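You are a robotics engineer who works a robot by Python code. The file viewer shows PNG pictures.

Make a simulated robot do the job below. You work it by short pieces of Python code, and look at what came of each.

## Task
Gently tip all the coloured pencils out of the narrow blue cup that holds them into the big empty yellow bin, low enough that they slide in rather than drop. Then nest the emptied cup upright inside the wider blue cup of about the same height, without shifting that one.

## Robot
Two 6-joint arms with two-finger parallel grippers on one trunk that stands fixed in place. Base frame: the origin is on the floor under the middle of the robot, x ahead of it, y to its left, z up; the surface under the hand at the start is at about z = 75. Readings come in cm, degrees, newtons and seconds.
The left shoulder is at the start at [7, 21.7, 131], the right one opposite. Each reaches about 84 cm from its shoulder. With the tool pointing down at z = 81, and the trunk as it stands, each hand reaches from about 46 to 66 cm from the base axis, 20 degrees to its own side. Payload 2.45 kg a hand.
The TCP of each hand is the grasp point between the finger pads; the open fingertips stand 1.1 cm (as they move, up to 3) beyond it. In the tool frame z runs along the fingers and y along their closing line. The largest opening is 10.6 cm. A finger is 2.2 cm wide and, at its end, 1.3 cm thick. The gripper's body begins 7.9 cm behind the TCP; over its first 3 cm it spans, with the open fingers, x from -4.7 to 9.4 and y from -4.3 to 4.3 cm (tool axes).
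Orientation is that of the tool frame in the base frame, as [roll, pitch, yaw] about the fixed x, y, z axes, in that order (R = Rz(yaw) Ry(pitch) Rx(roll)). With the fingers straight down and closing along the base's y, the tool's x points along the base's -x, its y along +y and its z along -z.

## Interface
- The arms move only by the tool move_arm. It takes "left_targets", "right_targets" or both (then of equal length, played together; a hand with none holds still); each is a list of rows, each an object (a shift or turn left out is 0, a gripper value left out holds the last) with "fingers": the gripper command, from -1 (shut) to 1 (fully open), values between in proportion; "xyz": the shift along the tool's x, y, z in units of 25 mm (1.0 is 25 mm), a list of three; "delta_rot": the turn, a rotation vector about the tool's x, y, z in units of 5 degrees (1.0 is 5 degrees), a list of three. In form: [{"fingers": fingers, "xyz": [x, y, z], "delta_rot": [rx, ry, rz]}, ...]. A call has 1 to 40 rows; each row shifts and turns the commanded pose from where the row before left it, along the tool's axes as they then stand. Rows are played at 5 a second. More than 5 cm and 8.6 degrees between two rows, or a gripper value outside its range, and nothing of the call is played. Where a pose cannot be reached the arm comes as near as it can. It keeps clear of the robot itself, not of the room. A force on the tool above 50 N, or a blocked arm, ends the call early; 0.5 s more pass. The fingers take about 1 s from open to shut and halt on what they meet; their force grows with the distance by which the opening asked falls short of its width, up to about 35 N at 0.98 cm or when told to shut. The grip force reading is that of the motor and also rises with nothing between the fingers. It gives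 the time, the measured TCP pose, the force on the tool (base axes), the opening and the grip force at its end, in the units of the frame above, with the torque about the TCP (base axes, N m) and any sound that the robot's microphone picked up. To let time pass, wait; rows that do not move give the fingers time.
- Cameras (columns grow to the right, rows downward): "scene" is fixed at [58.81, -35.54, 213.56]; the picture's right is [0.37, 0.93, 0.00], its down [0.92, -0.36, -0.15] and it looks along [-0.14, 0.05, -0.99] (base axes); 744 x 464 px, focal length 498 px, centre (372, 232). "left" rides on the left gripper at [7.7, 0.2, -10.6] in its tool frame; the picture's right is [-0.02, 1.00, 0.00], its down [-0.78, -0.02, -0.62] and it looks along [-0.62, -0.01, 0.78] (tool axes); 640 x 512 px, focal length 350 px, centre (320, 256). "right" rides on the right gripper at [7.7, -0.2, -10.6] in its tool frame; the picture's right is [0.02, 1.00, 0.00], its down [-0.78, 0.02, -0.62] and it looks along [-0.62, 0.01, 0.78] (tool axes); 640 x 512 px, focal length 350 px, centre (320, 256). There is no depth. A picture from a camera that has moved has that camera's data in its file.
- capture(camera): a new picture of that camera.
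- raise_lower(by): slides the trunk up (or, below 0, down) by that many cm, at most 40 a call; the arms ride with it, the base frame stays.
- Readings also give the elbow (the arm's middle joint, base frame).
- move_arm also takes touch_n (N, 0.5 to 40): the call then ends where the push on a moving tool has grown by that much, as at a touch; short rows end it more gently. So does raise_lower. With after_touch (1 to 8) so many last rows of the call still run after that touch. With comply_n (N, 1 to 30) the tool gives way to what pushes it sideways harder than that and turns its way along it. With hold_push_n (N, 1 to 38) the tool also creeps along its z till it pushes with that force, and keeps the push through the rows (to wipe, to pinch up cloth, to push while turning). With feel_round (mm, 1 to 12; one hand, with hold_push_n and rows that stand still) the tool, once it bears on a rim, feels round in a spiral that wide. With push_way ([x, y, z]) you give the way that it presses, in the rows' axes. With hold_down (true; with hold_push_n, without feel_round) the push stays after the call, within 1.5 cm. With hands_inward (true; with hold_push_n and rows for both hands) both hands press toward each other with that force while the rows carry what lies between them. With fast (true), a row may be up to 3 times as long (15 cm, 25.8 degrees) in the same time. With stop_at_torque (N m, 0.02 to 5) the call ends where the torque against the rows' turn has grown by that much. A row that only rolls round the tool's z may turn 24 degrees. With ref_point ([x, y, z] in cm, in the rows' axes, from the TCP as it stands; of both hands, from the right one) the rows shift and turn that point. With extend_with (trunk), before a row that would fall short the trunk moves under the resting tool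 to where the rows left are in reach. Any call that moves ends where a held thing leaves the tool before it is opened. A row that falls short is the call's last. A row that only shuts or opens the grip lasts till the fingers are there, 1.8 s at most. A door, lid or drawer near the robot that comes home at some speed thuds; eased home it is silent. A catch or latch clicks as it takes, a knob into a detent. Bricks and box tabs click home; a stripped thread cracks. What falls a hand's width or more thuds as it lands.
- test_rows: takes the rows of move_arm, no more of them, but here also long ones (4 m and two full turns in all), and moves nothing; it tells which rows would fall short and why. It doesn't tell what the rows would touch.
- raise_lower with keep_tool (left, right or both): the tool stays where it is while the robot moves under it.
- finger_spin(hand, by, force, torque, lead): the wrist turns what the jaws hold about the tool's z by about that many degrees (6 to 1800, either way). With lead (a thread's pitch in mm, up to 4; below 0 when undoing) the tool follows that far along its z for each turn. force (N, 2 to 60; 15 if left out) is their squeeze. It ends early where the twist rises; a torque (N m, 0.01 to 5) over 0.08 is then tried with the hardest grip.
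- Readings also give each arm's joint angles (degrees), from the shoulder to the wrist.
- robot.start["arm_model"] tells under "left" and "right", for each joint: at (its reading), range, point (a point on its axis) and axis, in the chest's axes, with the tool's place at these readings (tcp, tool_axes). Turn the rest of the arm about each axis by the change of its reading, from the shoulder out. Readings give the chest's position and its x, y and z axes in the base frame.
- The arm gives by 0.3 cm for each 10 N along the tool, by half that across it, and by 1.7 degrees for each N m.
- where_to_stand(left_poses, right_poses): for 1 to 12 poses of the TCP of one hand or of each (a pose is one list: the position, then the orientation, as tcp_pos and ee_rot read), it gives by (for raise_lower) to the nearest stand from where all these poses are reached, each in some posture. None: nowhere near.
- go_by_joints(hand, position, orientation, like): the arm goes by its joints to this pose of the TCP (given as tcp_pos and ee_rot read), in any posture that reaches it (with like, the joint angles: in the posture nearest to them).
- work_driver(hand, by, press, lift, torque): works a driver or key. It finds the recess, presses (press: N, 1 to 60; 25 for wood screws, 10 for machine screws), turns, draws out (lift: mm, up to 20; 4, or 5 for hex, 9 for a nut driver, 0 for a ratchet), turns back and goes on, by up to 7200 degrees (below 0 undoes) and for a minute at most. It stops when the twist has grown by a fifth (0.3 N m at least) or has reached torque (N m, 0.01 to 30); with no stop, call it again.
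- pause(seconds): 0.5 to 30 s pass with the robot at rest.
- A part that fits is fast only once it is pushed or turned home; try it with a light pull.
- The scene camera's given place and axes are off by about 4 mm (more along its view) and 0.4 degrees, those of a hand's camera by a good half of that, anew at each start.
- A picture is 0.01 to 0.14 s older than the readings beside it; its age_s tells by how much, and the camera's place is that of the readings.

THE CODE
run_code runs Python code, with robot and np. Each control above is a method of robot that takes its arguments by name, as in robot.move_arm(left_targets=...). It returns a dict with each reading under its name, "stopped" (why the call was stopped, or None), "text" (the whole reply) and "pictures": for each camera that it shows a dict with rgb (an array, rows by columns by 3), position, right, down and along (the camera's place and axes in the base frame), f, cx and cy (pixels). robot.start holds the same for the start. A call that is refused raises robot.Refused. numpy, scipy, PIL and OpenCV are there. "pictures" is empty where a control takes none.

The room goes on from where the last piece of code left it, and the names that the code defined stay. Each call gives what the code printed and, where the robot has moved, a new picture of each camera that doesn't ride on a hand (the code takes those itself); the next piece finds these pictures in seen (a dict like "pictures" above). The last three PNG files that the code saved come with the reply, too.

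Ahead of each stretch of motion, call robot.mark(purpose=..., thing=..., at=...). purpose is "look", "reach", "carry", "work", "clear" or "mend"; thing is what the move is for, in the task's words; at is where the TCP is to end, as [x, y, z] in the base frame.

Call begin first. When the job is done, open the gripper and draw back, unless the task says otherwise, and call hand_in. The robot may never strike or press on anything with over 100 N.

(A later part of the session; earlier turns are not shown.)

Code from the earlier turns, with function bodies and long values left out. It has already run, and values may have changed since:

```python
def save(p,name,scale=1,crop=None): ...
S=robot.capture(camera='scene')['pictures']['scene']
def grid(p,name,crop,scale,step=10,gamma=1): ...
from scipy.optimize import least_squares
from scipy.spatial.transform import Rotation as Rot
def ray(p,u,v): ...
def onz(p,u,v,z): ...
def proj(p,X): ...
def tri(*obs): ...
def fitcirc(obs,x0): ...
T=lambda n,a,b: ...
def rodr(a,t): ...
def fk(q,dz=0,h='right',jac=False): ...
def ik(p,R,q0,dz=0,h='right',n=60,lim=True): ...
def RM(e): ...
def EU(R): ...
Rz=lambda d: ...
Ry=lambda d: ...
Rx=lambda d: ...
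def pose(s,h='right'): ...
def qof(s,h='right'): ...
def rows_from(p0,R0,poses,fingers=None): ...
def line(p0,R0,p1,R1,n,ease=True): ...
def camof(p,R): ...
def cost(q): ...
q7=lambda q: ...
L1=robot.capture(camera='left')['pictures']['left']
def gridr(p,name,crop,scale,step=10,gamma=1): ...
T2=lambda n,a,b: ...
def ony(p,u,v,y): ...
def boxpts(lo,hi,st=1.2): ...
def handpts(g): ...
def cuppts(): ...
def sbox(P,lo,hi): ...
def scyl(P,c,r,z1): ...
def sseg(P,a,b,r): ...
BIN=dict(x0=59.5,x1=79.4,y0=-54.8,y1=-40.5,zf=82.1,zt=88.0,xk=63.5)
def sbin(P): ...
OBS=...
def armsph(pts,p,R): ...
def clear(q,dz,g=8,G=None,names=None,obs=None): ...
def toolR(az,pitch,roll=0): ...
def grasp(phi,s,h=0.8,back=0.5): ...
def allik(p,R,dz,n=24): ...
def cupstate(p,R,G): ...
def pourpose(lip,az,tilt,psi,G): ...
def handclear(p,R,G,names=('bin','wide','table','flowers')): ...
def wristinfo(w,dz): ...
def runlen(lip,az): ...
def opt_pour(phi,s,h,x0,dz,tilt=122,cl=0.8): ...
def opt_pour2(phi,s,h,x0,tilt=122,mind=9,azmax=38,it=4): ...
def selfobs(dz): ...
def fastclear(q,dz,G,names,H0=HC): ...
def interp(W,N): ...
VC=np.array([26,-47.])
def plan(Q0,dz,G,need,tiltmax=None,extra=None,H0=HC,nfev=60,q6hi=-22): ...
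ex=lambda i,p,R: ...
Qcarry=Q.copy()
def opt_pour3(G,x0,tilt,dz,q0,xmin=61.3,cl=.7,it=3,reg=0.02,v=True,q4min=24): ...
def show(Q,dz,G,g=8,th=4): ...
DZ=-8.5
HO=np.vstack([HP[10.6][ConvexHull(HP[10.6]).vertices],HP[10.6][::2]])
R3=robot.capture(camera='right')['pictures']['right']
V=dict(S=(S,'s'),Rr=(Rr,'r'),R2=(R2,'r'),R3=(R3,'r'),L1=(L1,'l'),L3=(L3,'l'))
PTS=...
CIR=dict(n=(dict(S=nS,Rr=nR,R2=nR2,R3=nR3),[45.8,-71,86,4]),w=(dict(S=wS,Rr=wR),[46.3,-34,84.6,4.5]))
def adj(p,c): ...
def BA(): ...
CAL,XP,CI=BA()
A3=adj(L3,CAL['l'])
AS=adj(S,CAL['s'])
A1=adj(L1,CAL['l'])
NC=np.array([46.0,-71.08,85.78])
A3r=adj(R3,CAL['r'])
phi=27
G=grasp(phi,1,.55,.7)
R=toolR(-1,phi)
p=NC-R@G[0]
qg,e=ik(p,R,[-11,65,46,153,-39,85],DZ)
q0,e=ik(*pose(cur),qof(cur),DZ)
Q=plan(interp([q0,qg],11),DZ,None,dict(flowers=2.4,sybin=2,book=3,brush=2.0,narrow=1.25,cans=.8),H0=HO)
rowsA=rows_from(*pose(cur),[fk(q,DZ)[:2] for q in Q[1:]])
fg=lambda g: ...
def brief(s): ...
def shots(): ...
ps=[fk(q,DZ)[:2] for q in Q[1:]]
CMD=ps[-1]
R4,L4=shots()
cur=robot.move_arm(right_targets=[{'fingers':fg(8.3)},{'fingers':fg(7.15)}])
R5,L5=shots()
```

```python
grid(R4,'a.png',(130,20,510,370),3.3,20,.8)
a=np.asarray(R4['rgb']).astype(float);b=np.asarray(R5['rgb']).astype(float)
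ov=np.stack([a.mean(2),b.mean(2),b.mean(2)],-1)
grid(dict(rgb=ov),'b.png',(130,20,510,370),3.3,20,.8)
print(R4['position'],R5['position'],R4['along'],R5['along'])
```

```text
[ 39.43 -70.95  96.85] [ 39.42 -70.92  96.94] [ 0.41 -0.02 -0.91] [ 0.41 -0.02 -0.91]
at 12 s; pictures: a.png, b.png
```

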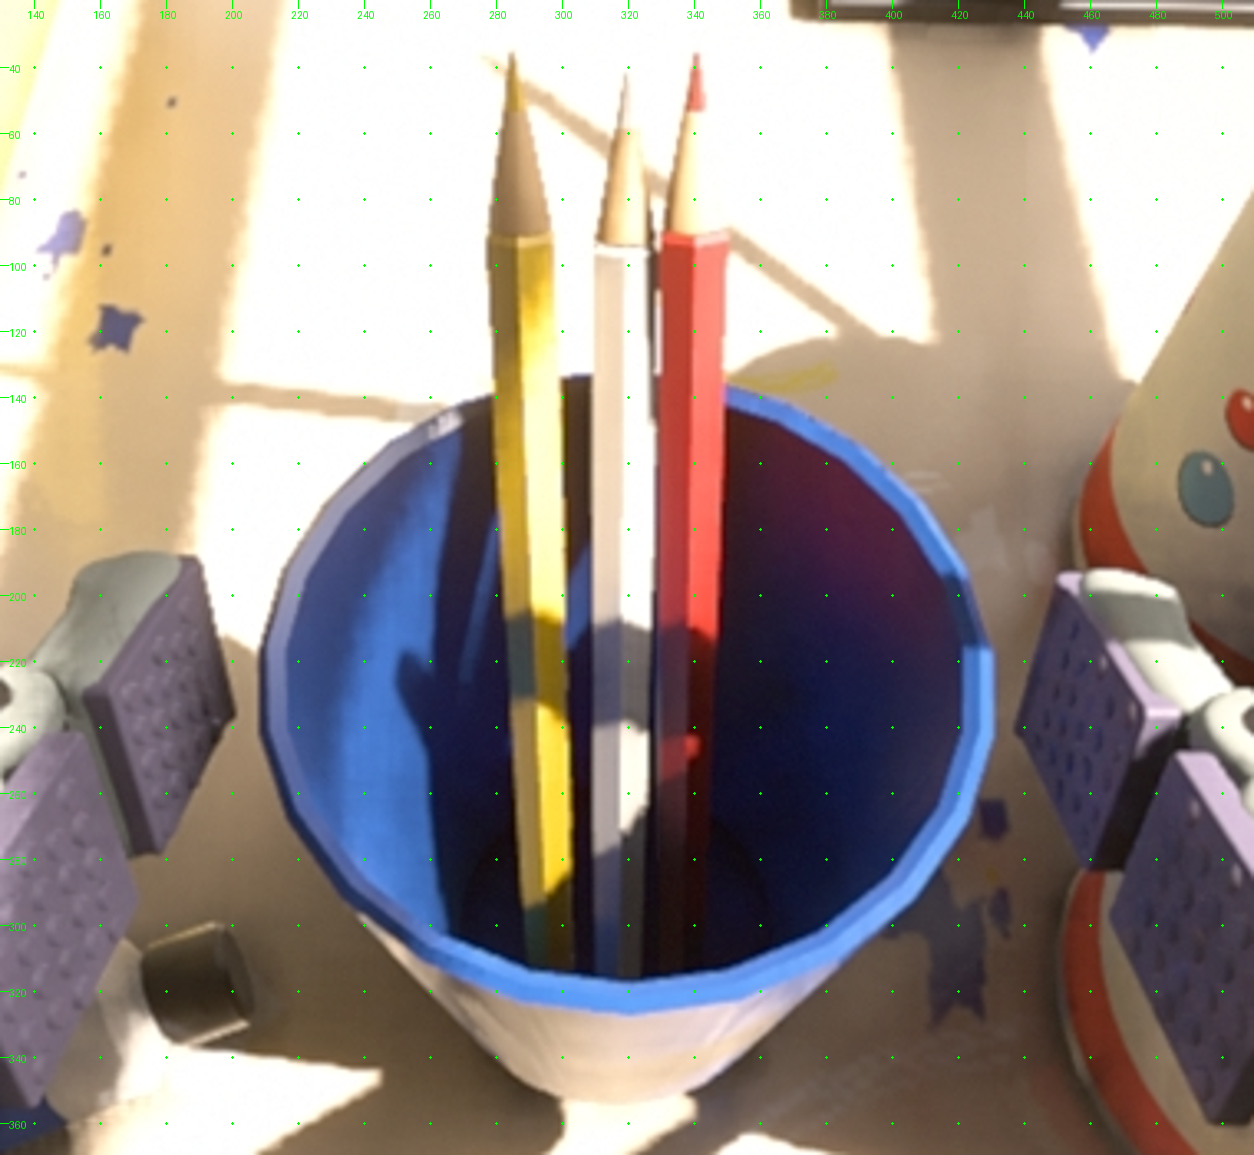

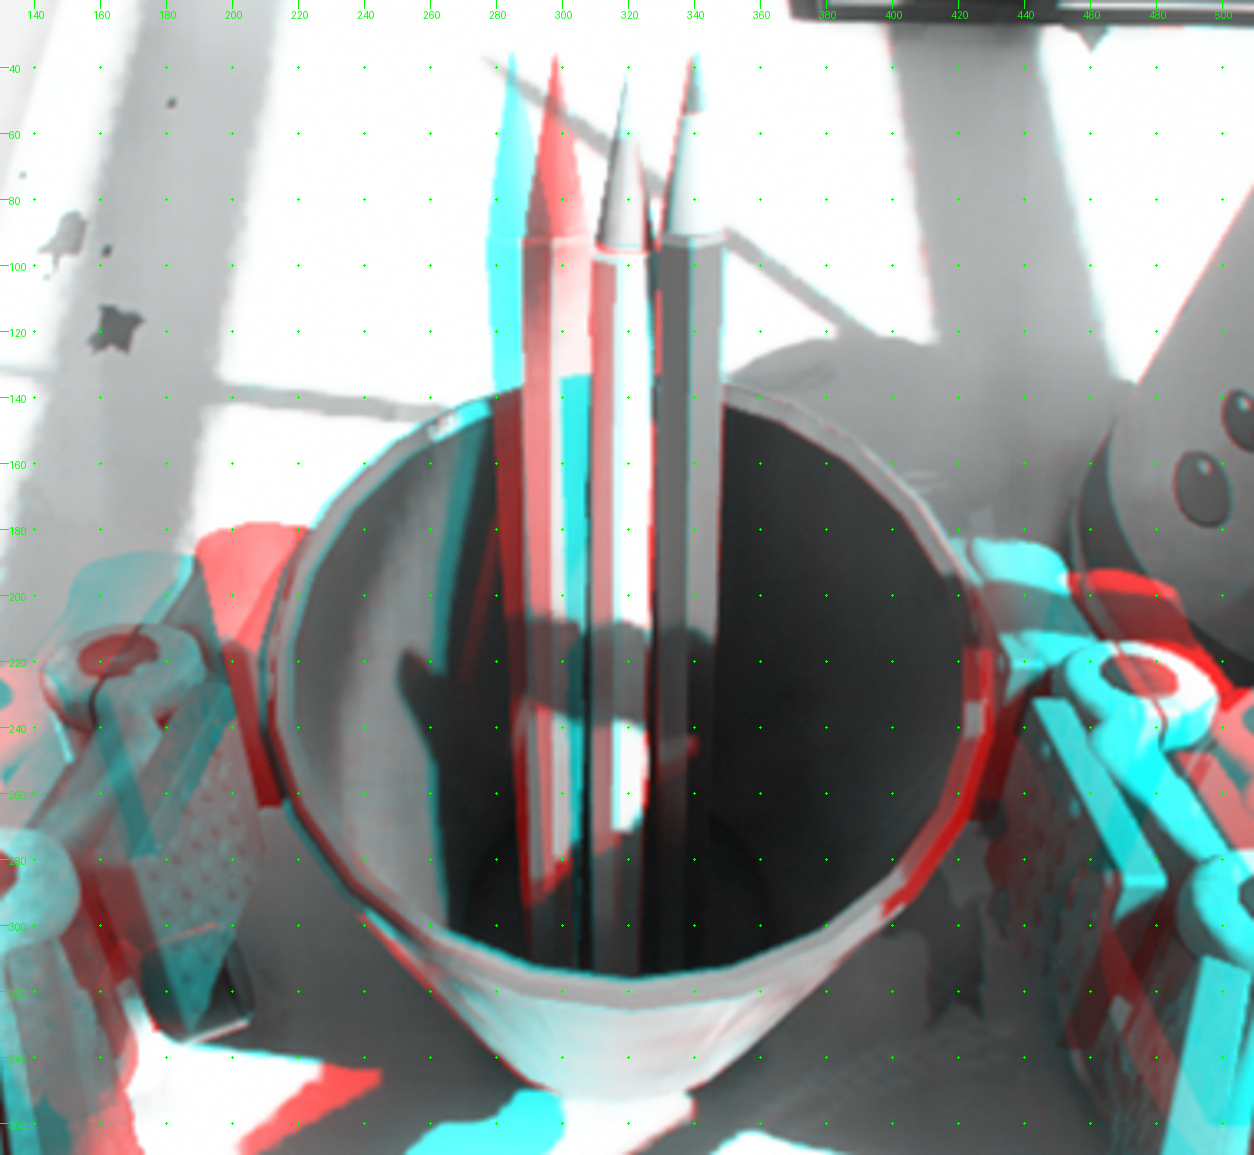

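```python
nR4=[(208.3,230),(213.5,197),(225.5,174),(240,159),(262,144.5),(304,132.8),(368,141.5),(391,157),(408.5,173.5),(422,193.5),(430.5,217),(430.5,240),(423,265),(408,291),(383,310),(352,322.5),(321,327),(288,323),(260,312),(236,293),(217,265)]
V['R4']=(R4,'r');CIR['n'][0]['R4']=nR4
PTS['m1'][1]['R4']=(164.3,118.7);PTS['m4'][1]['R4']=(430.3,267.3)
PTS['bn0'][1].update(R4=(59,51.5),L3=(393,283.7))
PTS['bb0']=(1,dict(R4=(114,128),R2=(290.5,24),Rr=(420.5,229)))
CAL,XP,CI=BA()
print(XP['bb0'])
A5=adj(R5,CAL['r']);p5,Rm5=pose(cur)
nR5=[(226.5,175.5),(242,160),(263,145.5),(368,142),(391,157),(408.5,173.5),(422,193.5),(408,290),(383,309),(352,321.5),(321,325.5),(288,321.5),(261,311),(237,292.5),(219,265)]
P=np.array([onz(A5,u,v,CI['n'][2])[:2] for u,v in nR5]);s=least_squares(lambda x:np.hypot(*(P-x[:2]).T)-x[2],[45,-71,4]);print(s.x)
NC=np.r_[s.x[:2],CI['n'][2]]
G=(Rm5.T@(NC-p5),Rm5.T@Rz(-1.2));print(G)
OBS.pop('narrow',None)
w=p5-21.7*Rm5[:,2]
ps=[]
for az,pt,dw in [(-1,26.7,[0,0,0]),(0,25.5,[0,-.1,.2]),(3,24.7,[0,-.4,.3]),(7,24.3,[0,-.7,.4]),(10.5,24,[0,-1,.4])]:
    R=toolR(az,pt);ps.append((w+dw+21.7*R[:,2],R))
q=qof(cur);QQ=[]
for p,R in ps:q,e=ik(p,R,q,DZ,lim=False);QQ.append(q)
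show(QQ,DZ,G)
for d in (-5,-2,1,4,7):show([q],d,G)
```

```text
rms 0.9920975733237388 {'s': array([-0.37,  0.15,  0.22,  0.22,  0.07, -0.83]), 'r': array([-0.2 ,  0.2 ,  0.22, -0.21,  0.21,  0.1 ]), 'l': array([-0.15,  0.23,  0.01,  0.09,  0.1 ,  0.01])} table 75.21427656730403
bf0 [ 79.67 -54.72  87.67]
bf1 [ 80.09 -40.78  87.68]
bn0 [ 60.64 -54.66  81.32]
bn1 [ 60.36 -40.53  81.82]
sy [ 36.02 -69.38  82.7 ]
br [ 45.4  -76.36  94.86]
py [ 50.96 -69.86  88.54]
[[ 45.9  -71.02  85.6    4.03]
 [ 47.08 -33.67  84.57   4.52]]
[ 60.25 -55.09  75.21]
[ 45.87 -71.04   4.03]
(array([ 0.6 , -0.03,  0.22]), array([[ 0.46, -0.  ,  0.89],
       [-0.  , -1.  , -0.  ],
       [ 0.89,  0.  , -0.46]]))
[-12  64  46 159 -38  81] [ 45.5 -71.   85.3] az -1 dn 27 tilt 0 {'table': -0.8, 'flowers': 2.7, 'sybin': 2.1, 'red': 3.4, 'cans': 2.2, 'brush': 3.0}
[-12  65  46 161 -39  79] [ 45.7 -70.8  85.9] az 0 dn 25 tilt 2 {'table': -0.2, 'flowers': 2.7, 'sybin': 2.5, 'red': 3.8, 'cans': 2.4, 'brush': 2.9}
[-11  64  45 160 -43  78] [ 45.8 -70.   86.3] az 3 dn 25 tilt 2 {'table': 0.1, 'flowers': 2.5, 'sybin': 2.8, 'cans': 3.0, 'brush': 3.2}
[ -9  64  44 158 -48  77] [ 45.7 -68.9  86.5] az 7 dn 24 tilt 3 {'table': 0.3, 'flowers': 2.3, 'sybin': 2.9, 'cans': 3.9, 'brush': 3.8}
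[ -8  64  42 155 -52  77] [ 45.6 -68.   86.6] az 10 dn 24 tilt 3 {'table': 0.4, 'flowers': 2.0, 'sybin': 3.0}
[ -8  64  42 155 -52  77] [ 45.6 -68.   90.1] az 10 dn 24 tilt 3 {'table': 3.9, 'flowers': 2.0, 'brush': 2.8}
[ -8  64  42 155 -52  77] [ 45.6 -68.   93.1] az 10 dn 24 tilt 3 {'flowers': 2.1, 'brush': 1.9}
[ -8  64  42 155 -52  77] [ 45.6 -68.   96.1] az 10 dn 24 tilt 3 {'flowers': 2.1, 'brush': 1.9}
[ -8  64  42 155 -52  77] [ 45.6 -68.   99.1] az 10 dn 24 tilt 3 {'flowers': 2.1, 'brush': 3.2}
[ -8  64  42 155 -52  77] [ 45.6 -68.  102.1] az 10 dn 24 tilt 3 {'flowers': 2.1}
at 12 s; pictures: none, as the robot has not moved
```

```python
A4=adj(R4,CAL['r']);print(onz(A4,196,299,76.8),onz(A4,205,330,76.3),onz(A4,174,308,76.8))
OBS['tube']=lambda P:sseg(P,[44.4,-64,76.4],[42,-55,76.4],1.3)
ps=[]
for az,pt,dw in [(-1.2,26.6,[0,0,0]),(-.5,24.5,[0,-.3,0]),(1.5,22,[0,-.7,0]),(5,20.3,[0,-1,0]),(8.5,19.5,[0,-1.2,0]),(10.5,19.2,[0,-1.2,0])]:
    R=toolR(az,pt);ps.append((w+dw+21.7*R[:,2],R))
q=qof(cur);QQ=[]
for p,R in ps:q,e=ik(p,R,q,DZ,lim=False);QQ.append(q)
show(QQ,DZ,G)
for d in (-5,-2,1,4,7):show([q],d,G)
print(robot.test_rows(right_targets=rows_from(*CMD,ps))['text'])
```

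```text
[ 45.54 -63.96  76.8 ] [ 43.83 -64.55  76.3 ] [ 45.01 -62.77  76.8 ]
[-12  64  46 159 -38  81] [ 45.5 -71.1  85.3] az -1 dn 27 tilt 0 {'table': -0.8, 'flowers': 2.7, 'sybin': 2.2, 'red': 3.4, 'cans': 2.2, 'brush': 2.9, 'tube': 2.7}
[-10  64  45 160 -40  79] [ 45.8 -71.1  86. ] az -1 dn 25 tilt 3 {'table': -0.1, 'flowers': 2.5, 'sybin': 2.5, 'red': 3.8, 'cans': 2.1, 'brush': 2.5, 'tube': 3.0}
[ -8  63  43 161 -44  76] [ 46.2 -70.8  86.9] az 1 dn 22 tilt 5 {'table': 0.7, 'flowers': 2.1, 'sybin': 2.9, 'cans': 2.3, 'brush': 2.2, 'tube': 3.2}
[ -6  63  41 160 -49  75] [ 46.4 -69.9  87.5] az 5 dn 20 tilt 7 {'table': 1.2, 'flowers': 1.6, 'sybin': 3.2, 'cans': 3.0, 'brush': 2.6, 'tube': 2.6}
[ -5  62  40 159 -53  74] [ 46.3 -68.8  87.8] az 8 dn 20 tilt 8 {'table': 1.5, 'flowers': 1.3, 'sybin': 3.4, 'cans': 3.8, 'brush': 3.2, 'tube': 1.7}
[ -5  62  40 159 -55  73] [ 46.2 -68.1  87.9] az 10 dn 19 tilt 8 {'table': 1.6, 'flowers': 1.3, 'sybin': 3.4, 'brush': 3.7, 'tube': 1.2}
[ -5  62  40 159 -55  73] [ 46.2 -68.1  91.4] az 10 dn 19 tilt 8 {'flowers': 1.3, 'brush': 2.1, 'tube': 3.9}
[ -5  62  40 159 -55  73] [ 46.2 -68.1  94.4] az 10 dn 19 tilt 8 {'flowers': 1.3, 'brush': 1.7}
[ -5  62  40 159 -55  73] [ 46.2 -68.1  97.4] az 10 dn 19 tilt 8 {'flowers': 1.3, 'brush': 2.1}
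[ -5  62  40 159 -55  73] [ 46.2 -68.1 100.4] az 10 dn 19 tilt 8 {'flowers': 1.3}
[ -5  62  40 159 -55  73] [ 46.2 -68.1 103.4] az 10 dn 19 tilt 8 {'flowers': 1.3}
every row is in reach
at 12 s; pictures: scene
```

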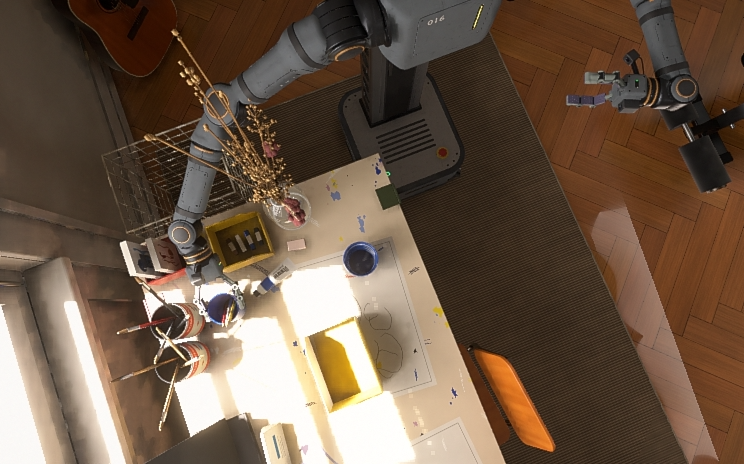

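```python
ps=[]
for az,pt,dw in [(-1.2,26.8,[0,0,0]),(-.5,24.7,[0,-.2,0]),(1.5,22.4,[0,-.5,0]),(5,20.9,[0,-.7,0]),(8,20.2,[0,-.75,0]),(9.8,20,[0,-.75,0])]:
    R=toolR(az,pt);ps.append((w+dw+21.7*R[:,2],R))
q=qof(cur);QQ=[]
for p,R in ps:q,e=ik(p,R,q,DZ,lim=False);QQ.append(q)
show(QQ,DZ,G)
assert max(q[3] for q in QQ)<163
robot.mark(purpose='carry',thing='narrow blue cup with the coloured pencils',at=[58,-44,90])
cur=robot.move_arm(right_targets=rows_from(*CMD,ps,fg(6.7)));CMD=ps[-1];brief(cur);print(CMD[0],EU(CMD[1]))
R6,L6=shots();grid(R6,'a.png',(0,0,640,512),2,40,.8);gridr(L6,'b.png',(200,60,440,270),4.5,20,.7);grid(seen['scene'],'c.png',(150,40,330,340),4,20,.7)
```

```text
[-12  64  46 159 -38  81] [ 45.5 -71.1  85.3] az -1 dn 27 tilt 0 {'table': -0.8, 'flowers': 2.7, 'sybin': 2.1, 'red': 3.4, 'cans': 2.2, 'brush': 2.9, 'tube': 2.7}
[-11  64  45 161 -40  79] [ 45.8 -71.   86. ] az -1 dn 25 tilt 2 {'table': -0.2, 'flowers': 2.5, 'sybin': 2.5, 'red': 3.8, 'cans': 2.2, 'brush': 2.6, 'tube': 2.9}
[ -9  64  44 162 -43  76] [ 46.1 -70.6  86.8] az 1 dn 22 tilt 5 {'table': 0.5, 'flowers': 2.3, 'sybin': 2.9, 'cans': 2.5, 'brush': 2.5, 'tube': 2.9}
[ -8  63  43 161 -47  75] [ 46.3 -69.6  87.3] az 5 dn 21 tilt 6 {'table': 1.0, 'flowers': 2.1, 'sybin': 3.1, 'cans': 3.3, 'brush': 3.0, 'tube': 2.2}
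[ -8  63  42 161 -50  74] [ 46.3 -68.6  87.6] az 8 dn 20 tilt 7 {'table': 1.3, 'flowers': 2.0, 'sybin': 3.2, 'brush': 3.5, 'tube': 1.4}
[ -8  63  42 160 -52  73] [ 46.2 -67.9  87.6] az 10 dn 20 tilt 7 {'table': 1.3, 'flowers': 2.0, 'sybin': 3.3, 'brush': 4.0, 'tube': 0.9}
t 13.4 stopped None 
 tcp_pos=[46.24, -67.89, 87.46] ee_rot=[179.5, -69.9, 10.0] wrist_force=[-0.3, 0.6, -0.1] moment=[0.01, 0.0, -0.01] finger_gap=7.56 finger_force=27.1 joint angles=[-7.2, 62.9, 0.0, 42.0, 159.9, -52.0, 73.4] elbow=[8.25, -48.17, 108.86] chest [0.17, -0.1, 122.98] ["right joints allow a turn about the tool's z of: [90.0, -240.0]"]
[ 46.18 -67.94  87.62] [180.  -70.    9.8]
at 13 s; pictures: scene, a.png, b.png, c.png
```

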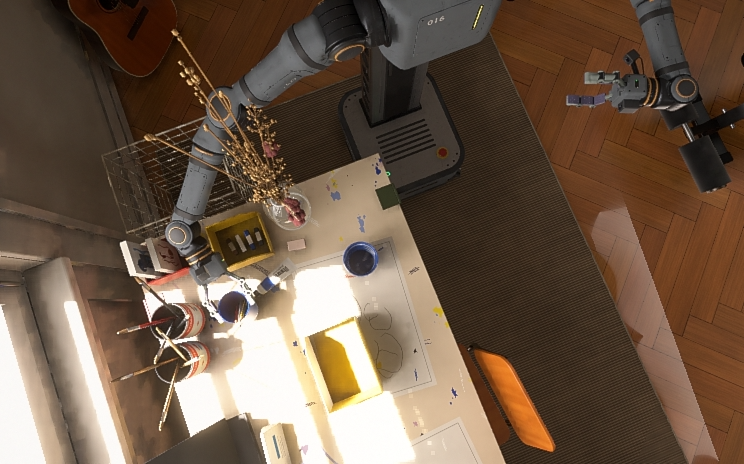

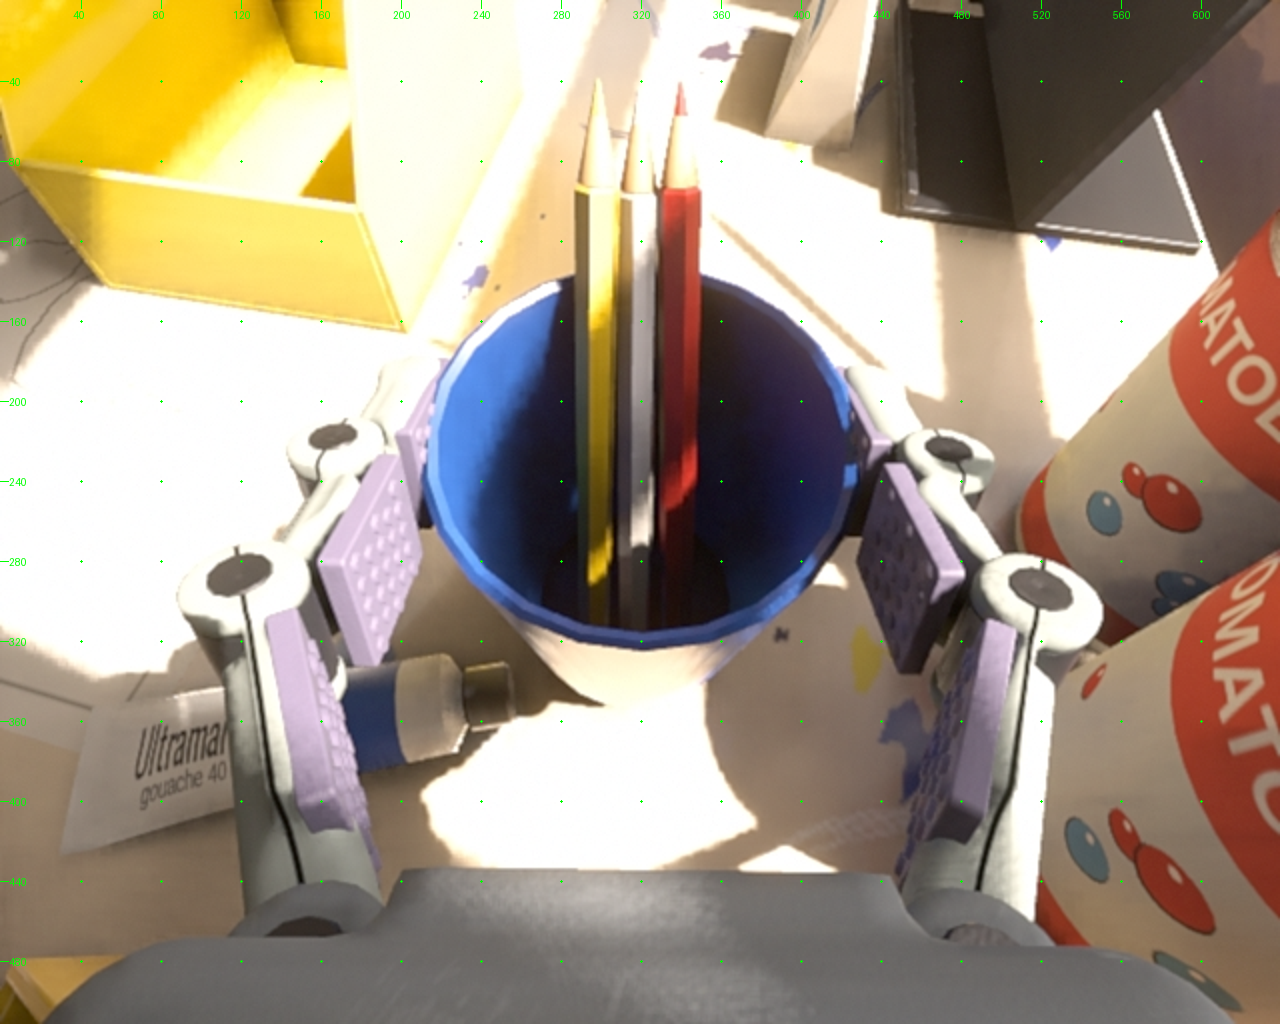

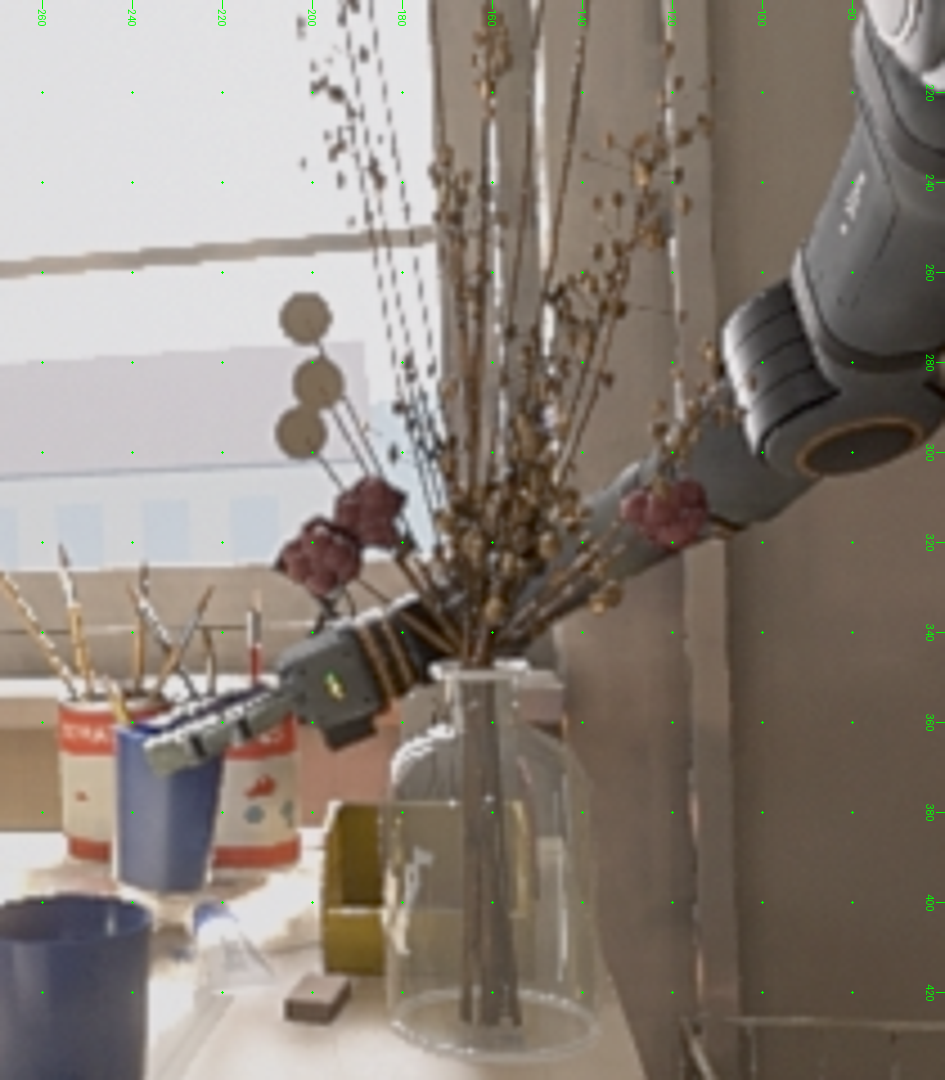

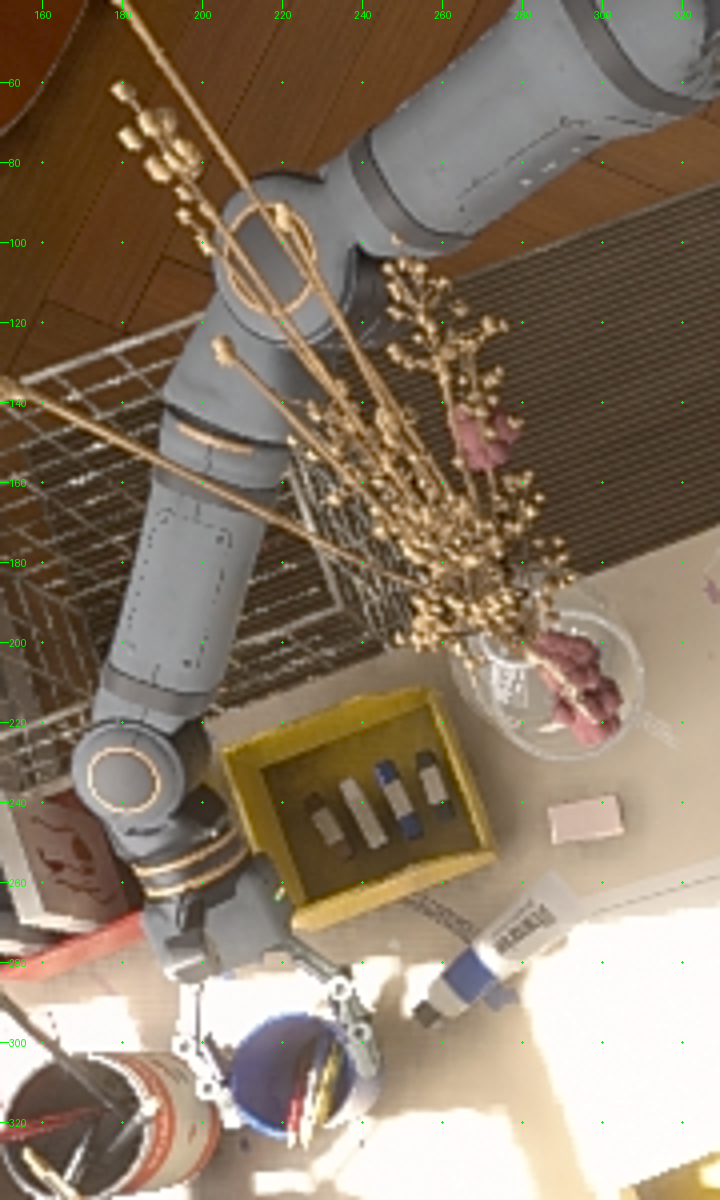

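```python
qL,e=ik(*CMD,qof(cur),DZ)
pE,RE=pourpose([52,-27,95],30,18,-22,G)
for d in (6,-6,-18):
    qE,e=ik(pE,RE,[-10,3,100,20,-35,150],d,lim=False);show([qE],d,G)
qE,e=ik(pE,RE,[-10,3,100,20,-35,150],6,lim=False)
N=22;aE=np.degrees(np.arctan2(pE[1]-VC[1],pE[0]-VC[0]))-360
ang=np.radians(np.interp(range(N),[0,3,5,15,18,21],[-46,-72,-103,-258,-298,aE]))
Q0=interp(np.vstack([qL,Qcarry[1:-1],qE]),N)
Qc=plan(Q0,6,G,dict(flowers=4.5,vase=4.5,sybin=3.2,book=3,table=4,wide=4,brush=3),[6]*18+[8,12,16,18],ex,nfev=150)
show(Qc,6,G,8,5)
```

```text
[-20  26 117  16 -48 183] [ 48.3 -29.   95.9] az 3 dn 43 tilt 18 {'wide': 0.4, 'flowers': 2.9}
[-18  52 133  25 -60 206] [ 48.3 -29.   95.9] az 3 dn 43 tilt 18 {'wide': 0.4, 'flowers': -4.3}
[ -9 102 140  50 -49 238] [ 48.  -27.4  95.4] az 5 dn 46 tilt 20 {'wide': 0.1, 'flowers': -6.9}
[ -8  63  42 160 -52  73] [ 46.2 -67.9 102.1] az 10 dn 20 tilt 7 {'flowers': 2.0, 'brush': 5.0}
[-17  67  42 161 -62  67] [ 40.2 -66.9 100.4] az 19 dn 27 tilt 3 {'flowers': 4.2}
[-24  69  41 161 -70  62] [ 35.4 -65.4  99.3] az 29 dn 31 tilt 5 {'flowers': 5.0}
[-28  70  40 161 -78  56] [ 31.2 -63.7  98.6] az 37 dn 32 tilt 6 {}
[-33  70  39 160 -85  50] [ 26.8 -62.2  97.9] az 45 dn 33 tilt 6 {'sybin': 4.3}
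[-37  69  38 159 -90  45] [ 22.8 -60.8  97.2] az 52 dn 33 tilt 6 {'vase': 4.9, 'sybin': 3.6}
[-40  68  39 157 -93  40] [ 19.3 -59.3  96.3] az 58 dn 33 tilt 6 {'vase': 4.5, 'sybin': 3.1}
[-43  67  40 154 -94  35] [ 16.1 -57.2  94.7] az 64 dn 33 tilt 6 {'vase': 4.4, 'sybin': 4.8}
[-45  65  44 150 -93  31] [ 13.1 -54.6  92.8] az 71 dn 33 tilt 6 {'vase': 4.5}
[-47  63  49 144 -91  28] [ 10.2 -51.2  90.6] az 77 dn 32 tilt 6 {'vase': 4.8}
[-49  59  55 138 -88  27] [  7.7 -46.8  88.4] az 84 dn 31 tilt 6 {}
[-51  55  64 132 -85  29] [  5.9 -41.2  86.5] az 90 dn 29 tilt 6 {}
[-52  49  73 124 -80  33] [  5.4 -34.3  85.1] az 92 dn 26 tilt 6 {}
[-51  42  83 117 -76  41] [  7.1 -26.5  84.8] az 92 dn 24 tilt 6 {'flowers': 4.7}
[-49  34  93 109 -72  52] [ 11.6 -18.9  85.7] az 88 dn 22 tilt 7 {'table': 4.5, 'flowers': 4.4}
[-44  26 102 100 -67  66] [ 18.7 -13.1  88.1] az 82 dn 22 tilt 7 {'table': 3.7, 'flowers': 4.4}
[-38  22 109  88 -62  83] [ 26.9 -11.2  90.6] az 75 dn 26 tilt 3 {}
[-30  20 113  75 -57 102] [ 35.3 -12.1  93.1] az 64 dn 31 tilt 4 {}
[-23  20 115  61 -52 121] [ 42.6 -14.8  95.7] az 49 dn 35 tilt 8 {}
[-20  20 117  46 -49 141] [ 46.7 -18.2  97.3] az 35 dn 37 tilt 11 {}
[-19  22 118  31 -48 161] [ 48.6 -22.7  97.5] az 20 dn 40 tilt 14 {'wide': 3.8, 'flowers': 4.4}
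[-20  26 117  16 -48 183] [ 48.3 -29.   95.9] az 3 dn 43 tilt 18 {'wide': 0.4, 'flowers': 2.9}
at 13 s; pictures: none, as the robot has not moved
```

```python
pE=np.array([56.5,-23,96.]);RE=toolR(3,38,-18)
for d in (6,-6,-18,-24):
    qE,e=ik(pE,RE,[-10,3,100,20,-35,150],d,lim=False);show([qE],d,G)
qE,e=ik(pE,RE,[-10,3,100,20,-35,150],6,lim=False)
N=24;aE=np.degrees(np.arctan2(pE[1]-VC[1],pE[0]-VC[0]))-360
ang=np.radians(np.interp(range(N),[0,3,5,15,18,23],[-46,-72,-103,-258,-293,aE]))
Q0=interp(np.vstack([Qc[:-3],qE]),N)
Qc=plan(Q0,6,G,dict(flowers=4.5,vase=4.5,sybin=3.2,book=3,table=4,wide=4,brush=3),[6]*18+[7,9,12,15,18,20],ex,nfev=150)
show(Qc,6,G,8,5)
```

```text
[ -6   5 104   7 -46 160] [ 56.5 -23.   96. ] az 3 dn 38 tilt 19 {}
[  0   7 120   7 -68 163] [ 56.5 -23.   96. ] az 3 dn 38 tilt 19 {}
[ 15  10 128  10 -90 166] [ 56.5 -23.   96. ] az 3 dn 38 tilt 19 {}
[  25   10  128   11 -101  167] [ 56.5 -23.   96. ] az 3 dn 38 tilt 19 {'table': 0.8}
[ -8  63  42 160 -52  73] [ 46.2 -67.9 102.1] az 10 dn 20 tilt 7 {'flowers': 2.0, 'brush': 5.0}
[-17  67  42 161 -62  67] [ 40.2 -66.9 100.4] az 19 dn 27 tilt 3 {'flowers': 4.2}
[-23  69  40 161 -71  61] [ 35.4 -65.4  99.3] az 29 dn 31 tilt 5 {'flowers': 4.9}
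[-28  70  39 160 -78  56] [ 31.2 -63.7  98.6] az 38 dn 32 tilt 6 {}
[-31  69  38 159 -85  50] [ 26.8 -62.2  97.9] az 46 dn 33 tilt 6 {'sybin': 4.3}
[-34  69  37 157 -91  45] [ 22.8 -60.8  97.2] az 53 dn 33 tilt 6 {'vase': 4.9, 'sybin': 3.6}
[-37  68  37 154 -94  39] [ 19.3 -59.3  96.3] az 60 dn 33 tilt 6 {'vase': 4.5, 'sybin': 3.1}
[-39  66  38 150 -96  35] [ 16.  -57.3  94.7] az 66 dn 33 tilt 6 {'vase': 4.5, 'sybin': 4.9}
[-41  64  41 144 -96  31] [ 12.9 -54.7  92.8] az 73 dn 33 tilt 6 {'vase': 4.5}
[-43  61  46 138 -95  28] [ 10.1 -51.2  90.5] az 81 dn 32 tilt 6 {'vase': 4.9}
[-44  58  52 131 -92  27] [  7.6 -46.8  88.1] az 88 dn 30 tilt 6 {}
[-45  53  60 124 -90  29] [  5.9 -41.2  85.9] az 94 dn 27 tilt 6 {'flowers': 5.0}
[-45  46  68 117 -86  33] [  5.6 -34.4  84.2] az 97 dn 25 tilt 6 {}
[-44  39  77 110 -83  39] [  7.3 -26.7  83.4] az 97 dn 22 tilt 6 {'flowers': 4.5}
[-42  30  86 103 -80  48] [ 11.7 -18.9  83.8] az 94 dn 21 tilt 7 {'table': 3.9, 'flowers': 4.7, 'vase': 4.7}
[-37  21  93  95 -76  58] [ 18.5 -12.5  85.4] az 87 dn 20 tilt 7 {'table': 3.8}
[-32  16  97  87 -71  70] [25.9 -9.8 86.8] az 81 dn 23 tilt 4 {}
[-25  13 100  78 -65  82] [33.6 -9.6 88.4] az 72 dn 28 tilt 2 {}
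[-19  11 101  68 -60  95] [ 40.8 -10.8  90. ] az 61 dn 32 tilt 7 {}
[-15   9 103  58 -56 108] [ 45.3 -12.   91.3] az 51 dn 35 tilt 9 {}
[-13   8 104  47 -53 120] [ 48.8 -13.9  92.4] az 41 dn 38 tilt 12 {}
[-10   7 104  34 -50 133] [ 51.8 -16.5  93.4] az 29 dn 39 tilt 15 {}
[ -8   6 105  21 -48 146] [ 54.3 -19.6  94.6] az 16 dn 40 tilt 17 {}
[ -6   5 104   7 -46 160] [ 56.5 -23.   96. ] az 3 dn 38 tilt 19 {'wide': 4.9}
at 13 s; pictures: none, as the robot has not moved
```

```python
cur=robot.raise_lower(by=14.5);brief(cur)
R7,L7=shots();grid(R7,'a.png',(0,0,640,512),2,40,1.1);grid(seen['scene'],'c.png',(120,20,330,340),3.5,20,.7)
```

```text
t 15.8 stopped None 
 tcp_pos=[46.11, -67.97, 101.93] ee_rot=[179.7, -69.9, 9.9] wrist_force=[-0.2, 0.3, 0.0] moment=[-0.03, 0.02, -0.05] finger_gap=7.56 finger_force=26.2 joint angles=[-6.8, 62.7, 0.0, 41.5, 159.5, -52.3, 73.4] elbow=[8.04, -47.9, 122.87] chest [0.31, -0.02, 137.64] []
at 16 s; pictures: scene, a.png, c.png
```

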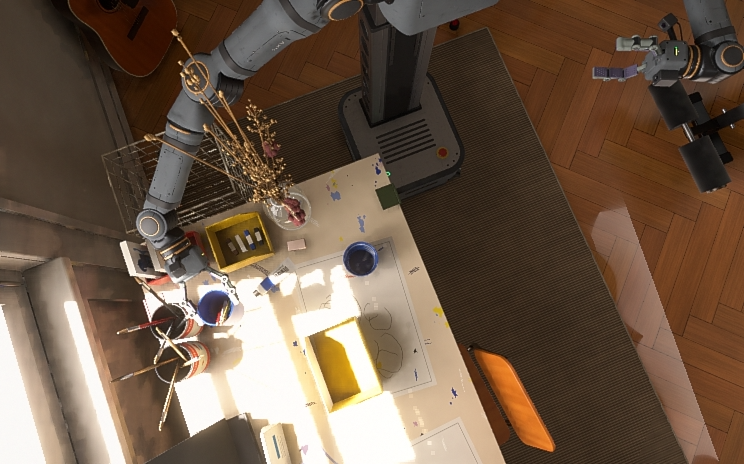

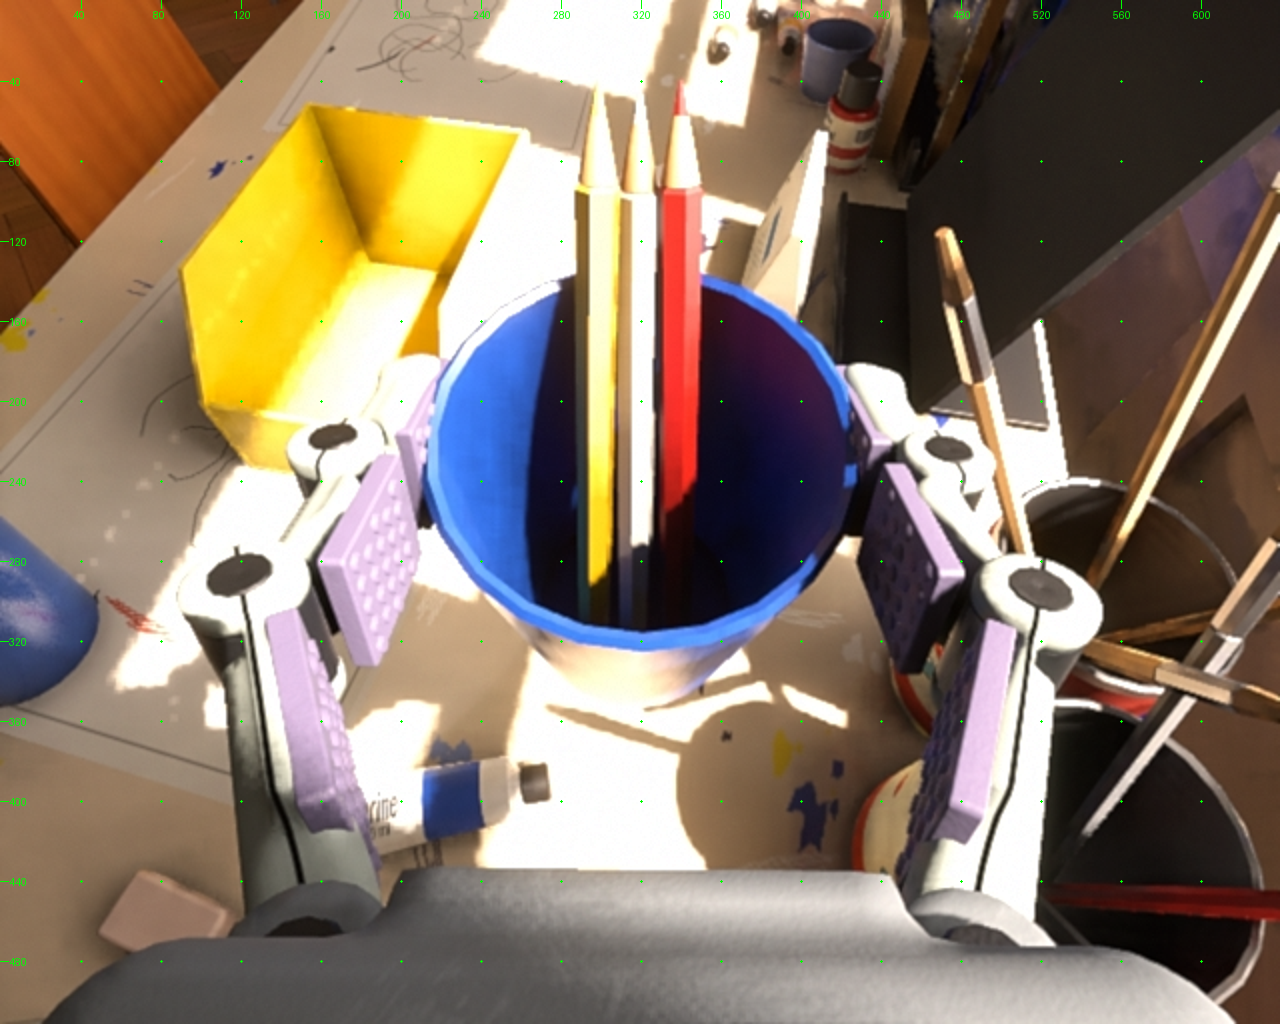

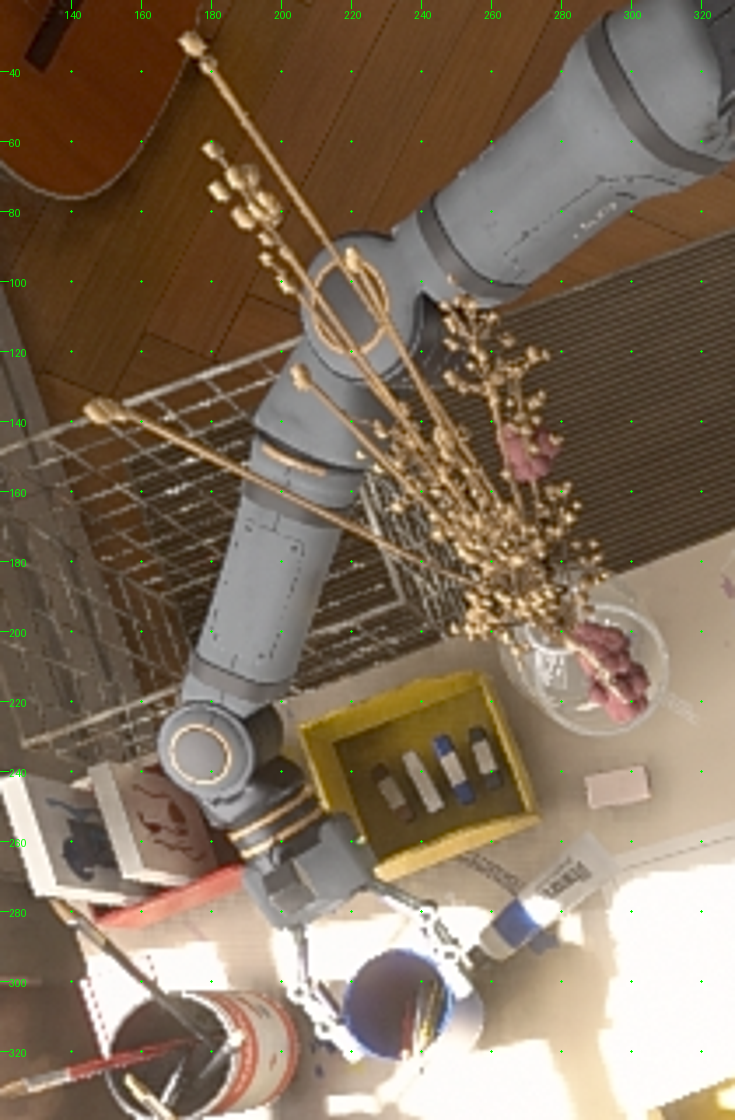

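```python
from scipy.interpolate import CubicSpline,PchipInterpolator
def resample(Q,dz,n,wrot=.55,ramp=.12):
    cs=CubicSpline(np.linspace(0,1,len(Q)),Q);u=np.linspace(0,1,300);F=[fk(q,dz) for q in cs(u)]
    d=[np.hypot(np.linalg.norm(a[0]-b[0]),wrot*np.degrees(Rot.from_matrix(a[1].T@b[1]).magnitude())) for a,b in zip(F,F[1:])]
    s=np.r_[0,np.cumsum(d)];t=(np.arange(n)+.5)/n;v=np.minimum(1,np.minimum(t,1-t)/ramp*.8+.2);ss=np.cumsum(v)/v.sum()*s[-1]
    return cs(np.interp(ss,s,u))
DZ=6.0;CMD=(CMD[0]+[0,0,14.5],CMD[1])
Qc2=Qc.copy();Qc2[1:5,3]-=[1.2,1.8,1.5,.8]
QQ=resample(Qc2,DZ,40);ps=[fk(q,DZ)[:2] for q in QQ]
rows=rows_from(*CMD,ps)
print(max(np.linalg.norm(r['xyz'])*2.5 for r in rows),max(np.linalg.norm(r['delta_rot'])*5 for r in rows))
m={}
for q,(p,R) in zip(QQ,ps):
    for k,v in clear(q,DZ,8,G).items():m[k]=round(min(m.get(k,99),v),1)
    tip=(np.array([[5,0,3.5],[0,5,3.5],[0,-5,3.5]])@G[1].T+G[0])@R.T+p
    m['tips']=round(min(m.get('tips',99),OBS['flowers'](tip).min(),OBS['vase'](tip).min()),1)
print(m);print(robot.test_rows(right_targets=rows)['text'])
```

```text
4.649693928018837 6.99728920469191
{'table': 2.6, 'bin': 12.4, 'wide': 4.9, 'flowers': 2.4, 'vase': 4.5, 'sybin': 3.3, 'red': 7.5, 'book': 11.9, 'cans': 8.6, 'brush': 4.8, 'wall': 19.9, 'basket': 21.5, 'tube': 11.9, 'tips': np.float64(3.6)}
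every row is in reach
at 16 s; pictures: scene
```

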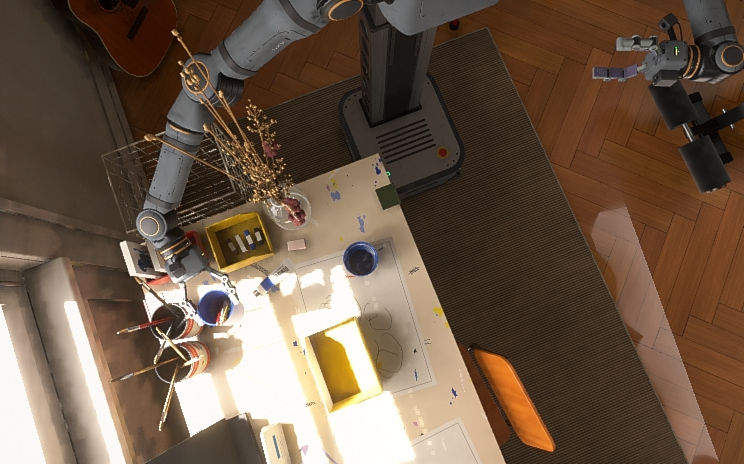

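```python
robot.mark(purpose='carry',thing='narrow blue cup with the coloured pencils',at=ps[-1][0].tolist())
cur=robot.move_arm(right_targets=rows);CMD=ps[-1];brief(cur);print(CMD[0],EU(CMD[1]))
R8,L8=shots();grid(R8,'a.png',(0,0,640,512),2,40,1.0);gridr(L8,'b.png',(200,60,560,420),3,20,.7)
```

```text
t 24.4 stopped None 
 tcp_pos=[56.62, -23.04, 95.76] ee_rot=[158.3, -48.5, 30.9] wrist_force=[-0.4, 0.1, -1.1] moment=[0.01, 0.03, -0.01] finger_gap=7.56 finger_force=26.7 joint angles=[-5.7, 5.3, 0.0, 103.5, 7.2, -45.7, 159.6] elbow=[6.76, -24.46, 107.35] chest [0.32, 0.05, 137.63] ["right joints allow a turn about the tool's z of: [10.0, -330.0]"]
[ 56.5 -23.   96. ] [158.42 -48.54  30.82]
at 24 s; pictures: scene, a.png, b.png
```

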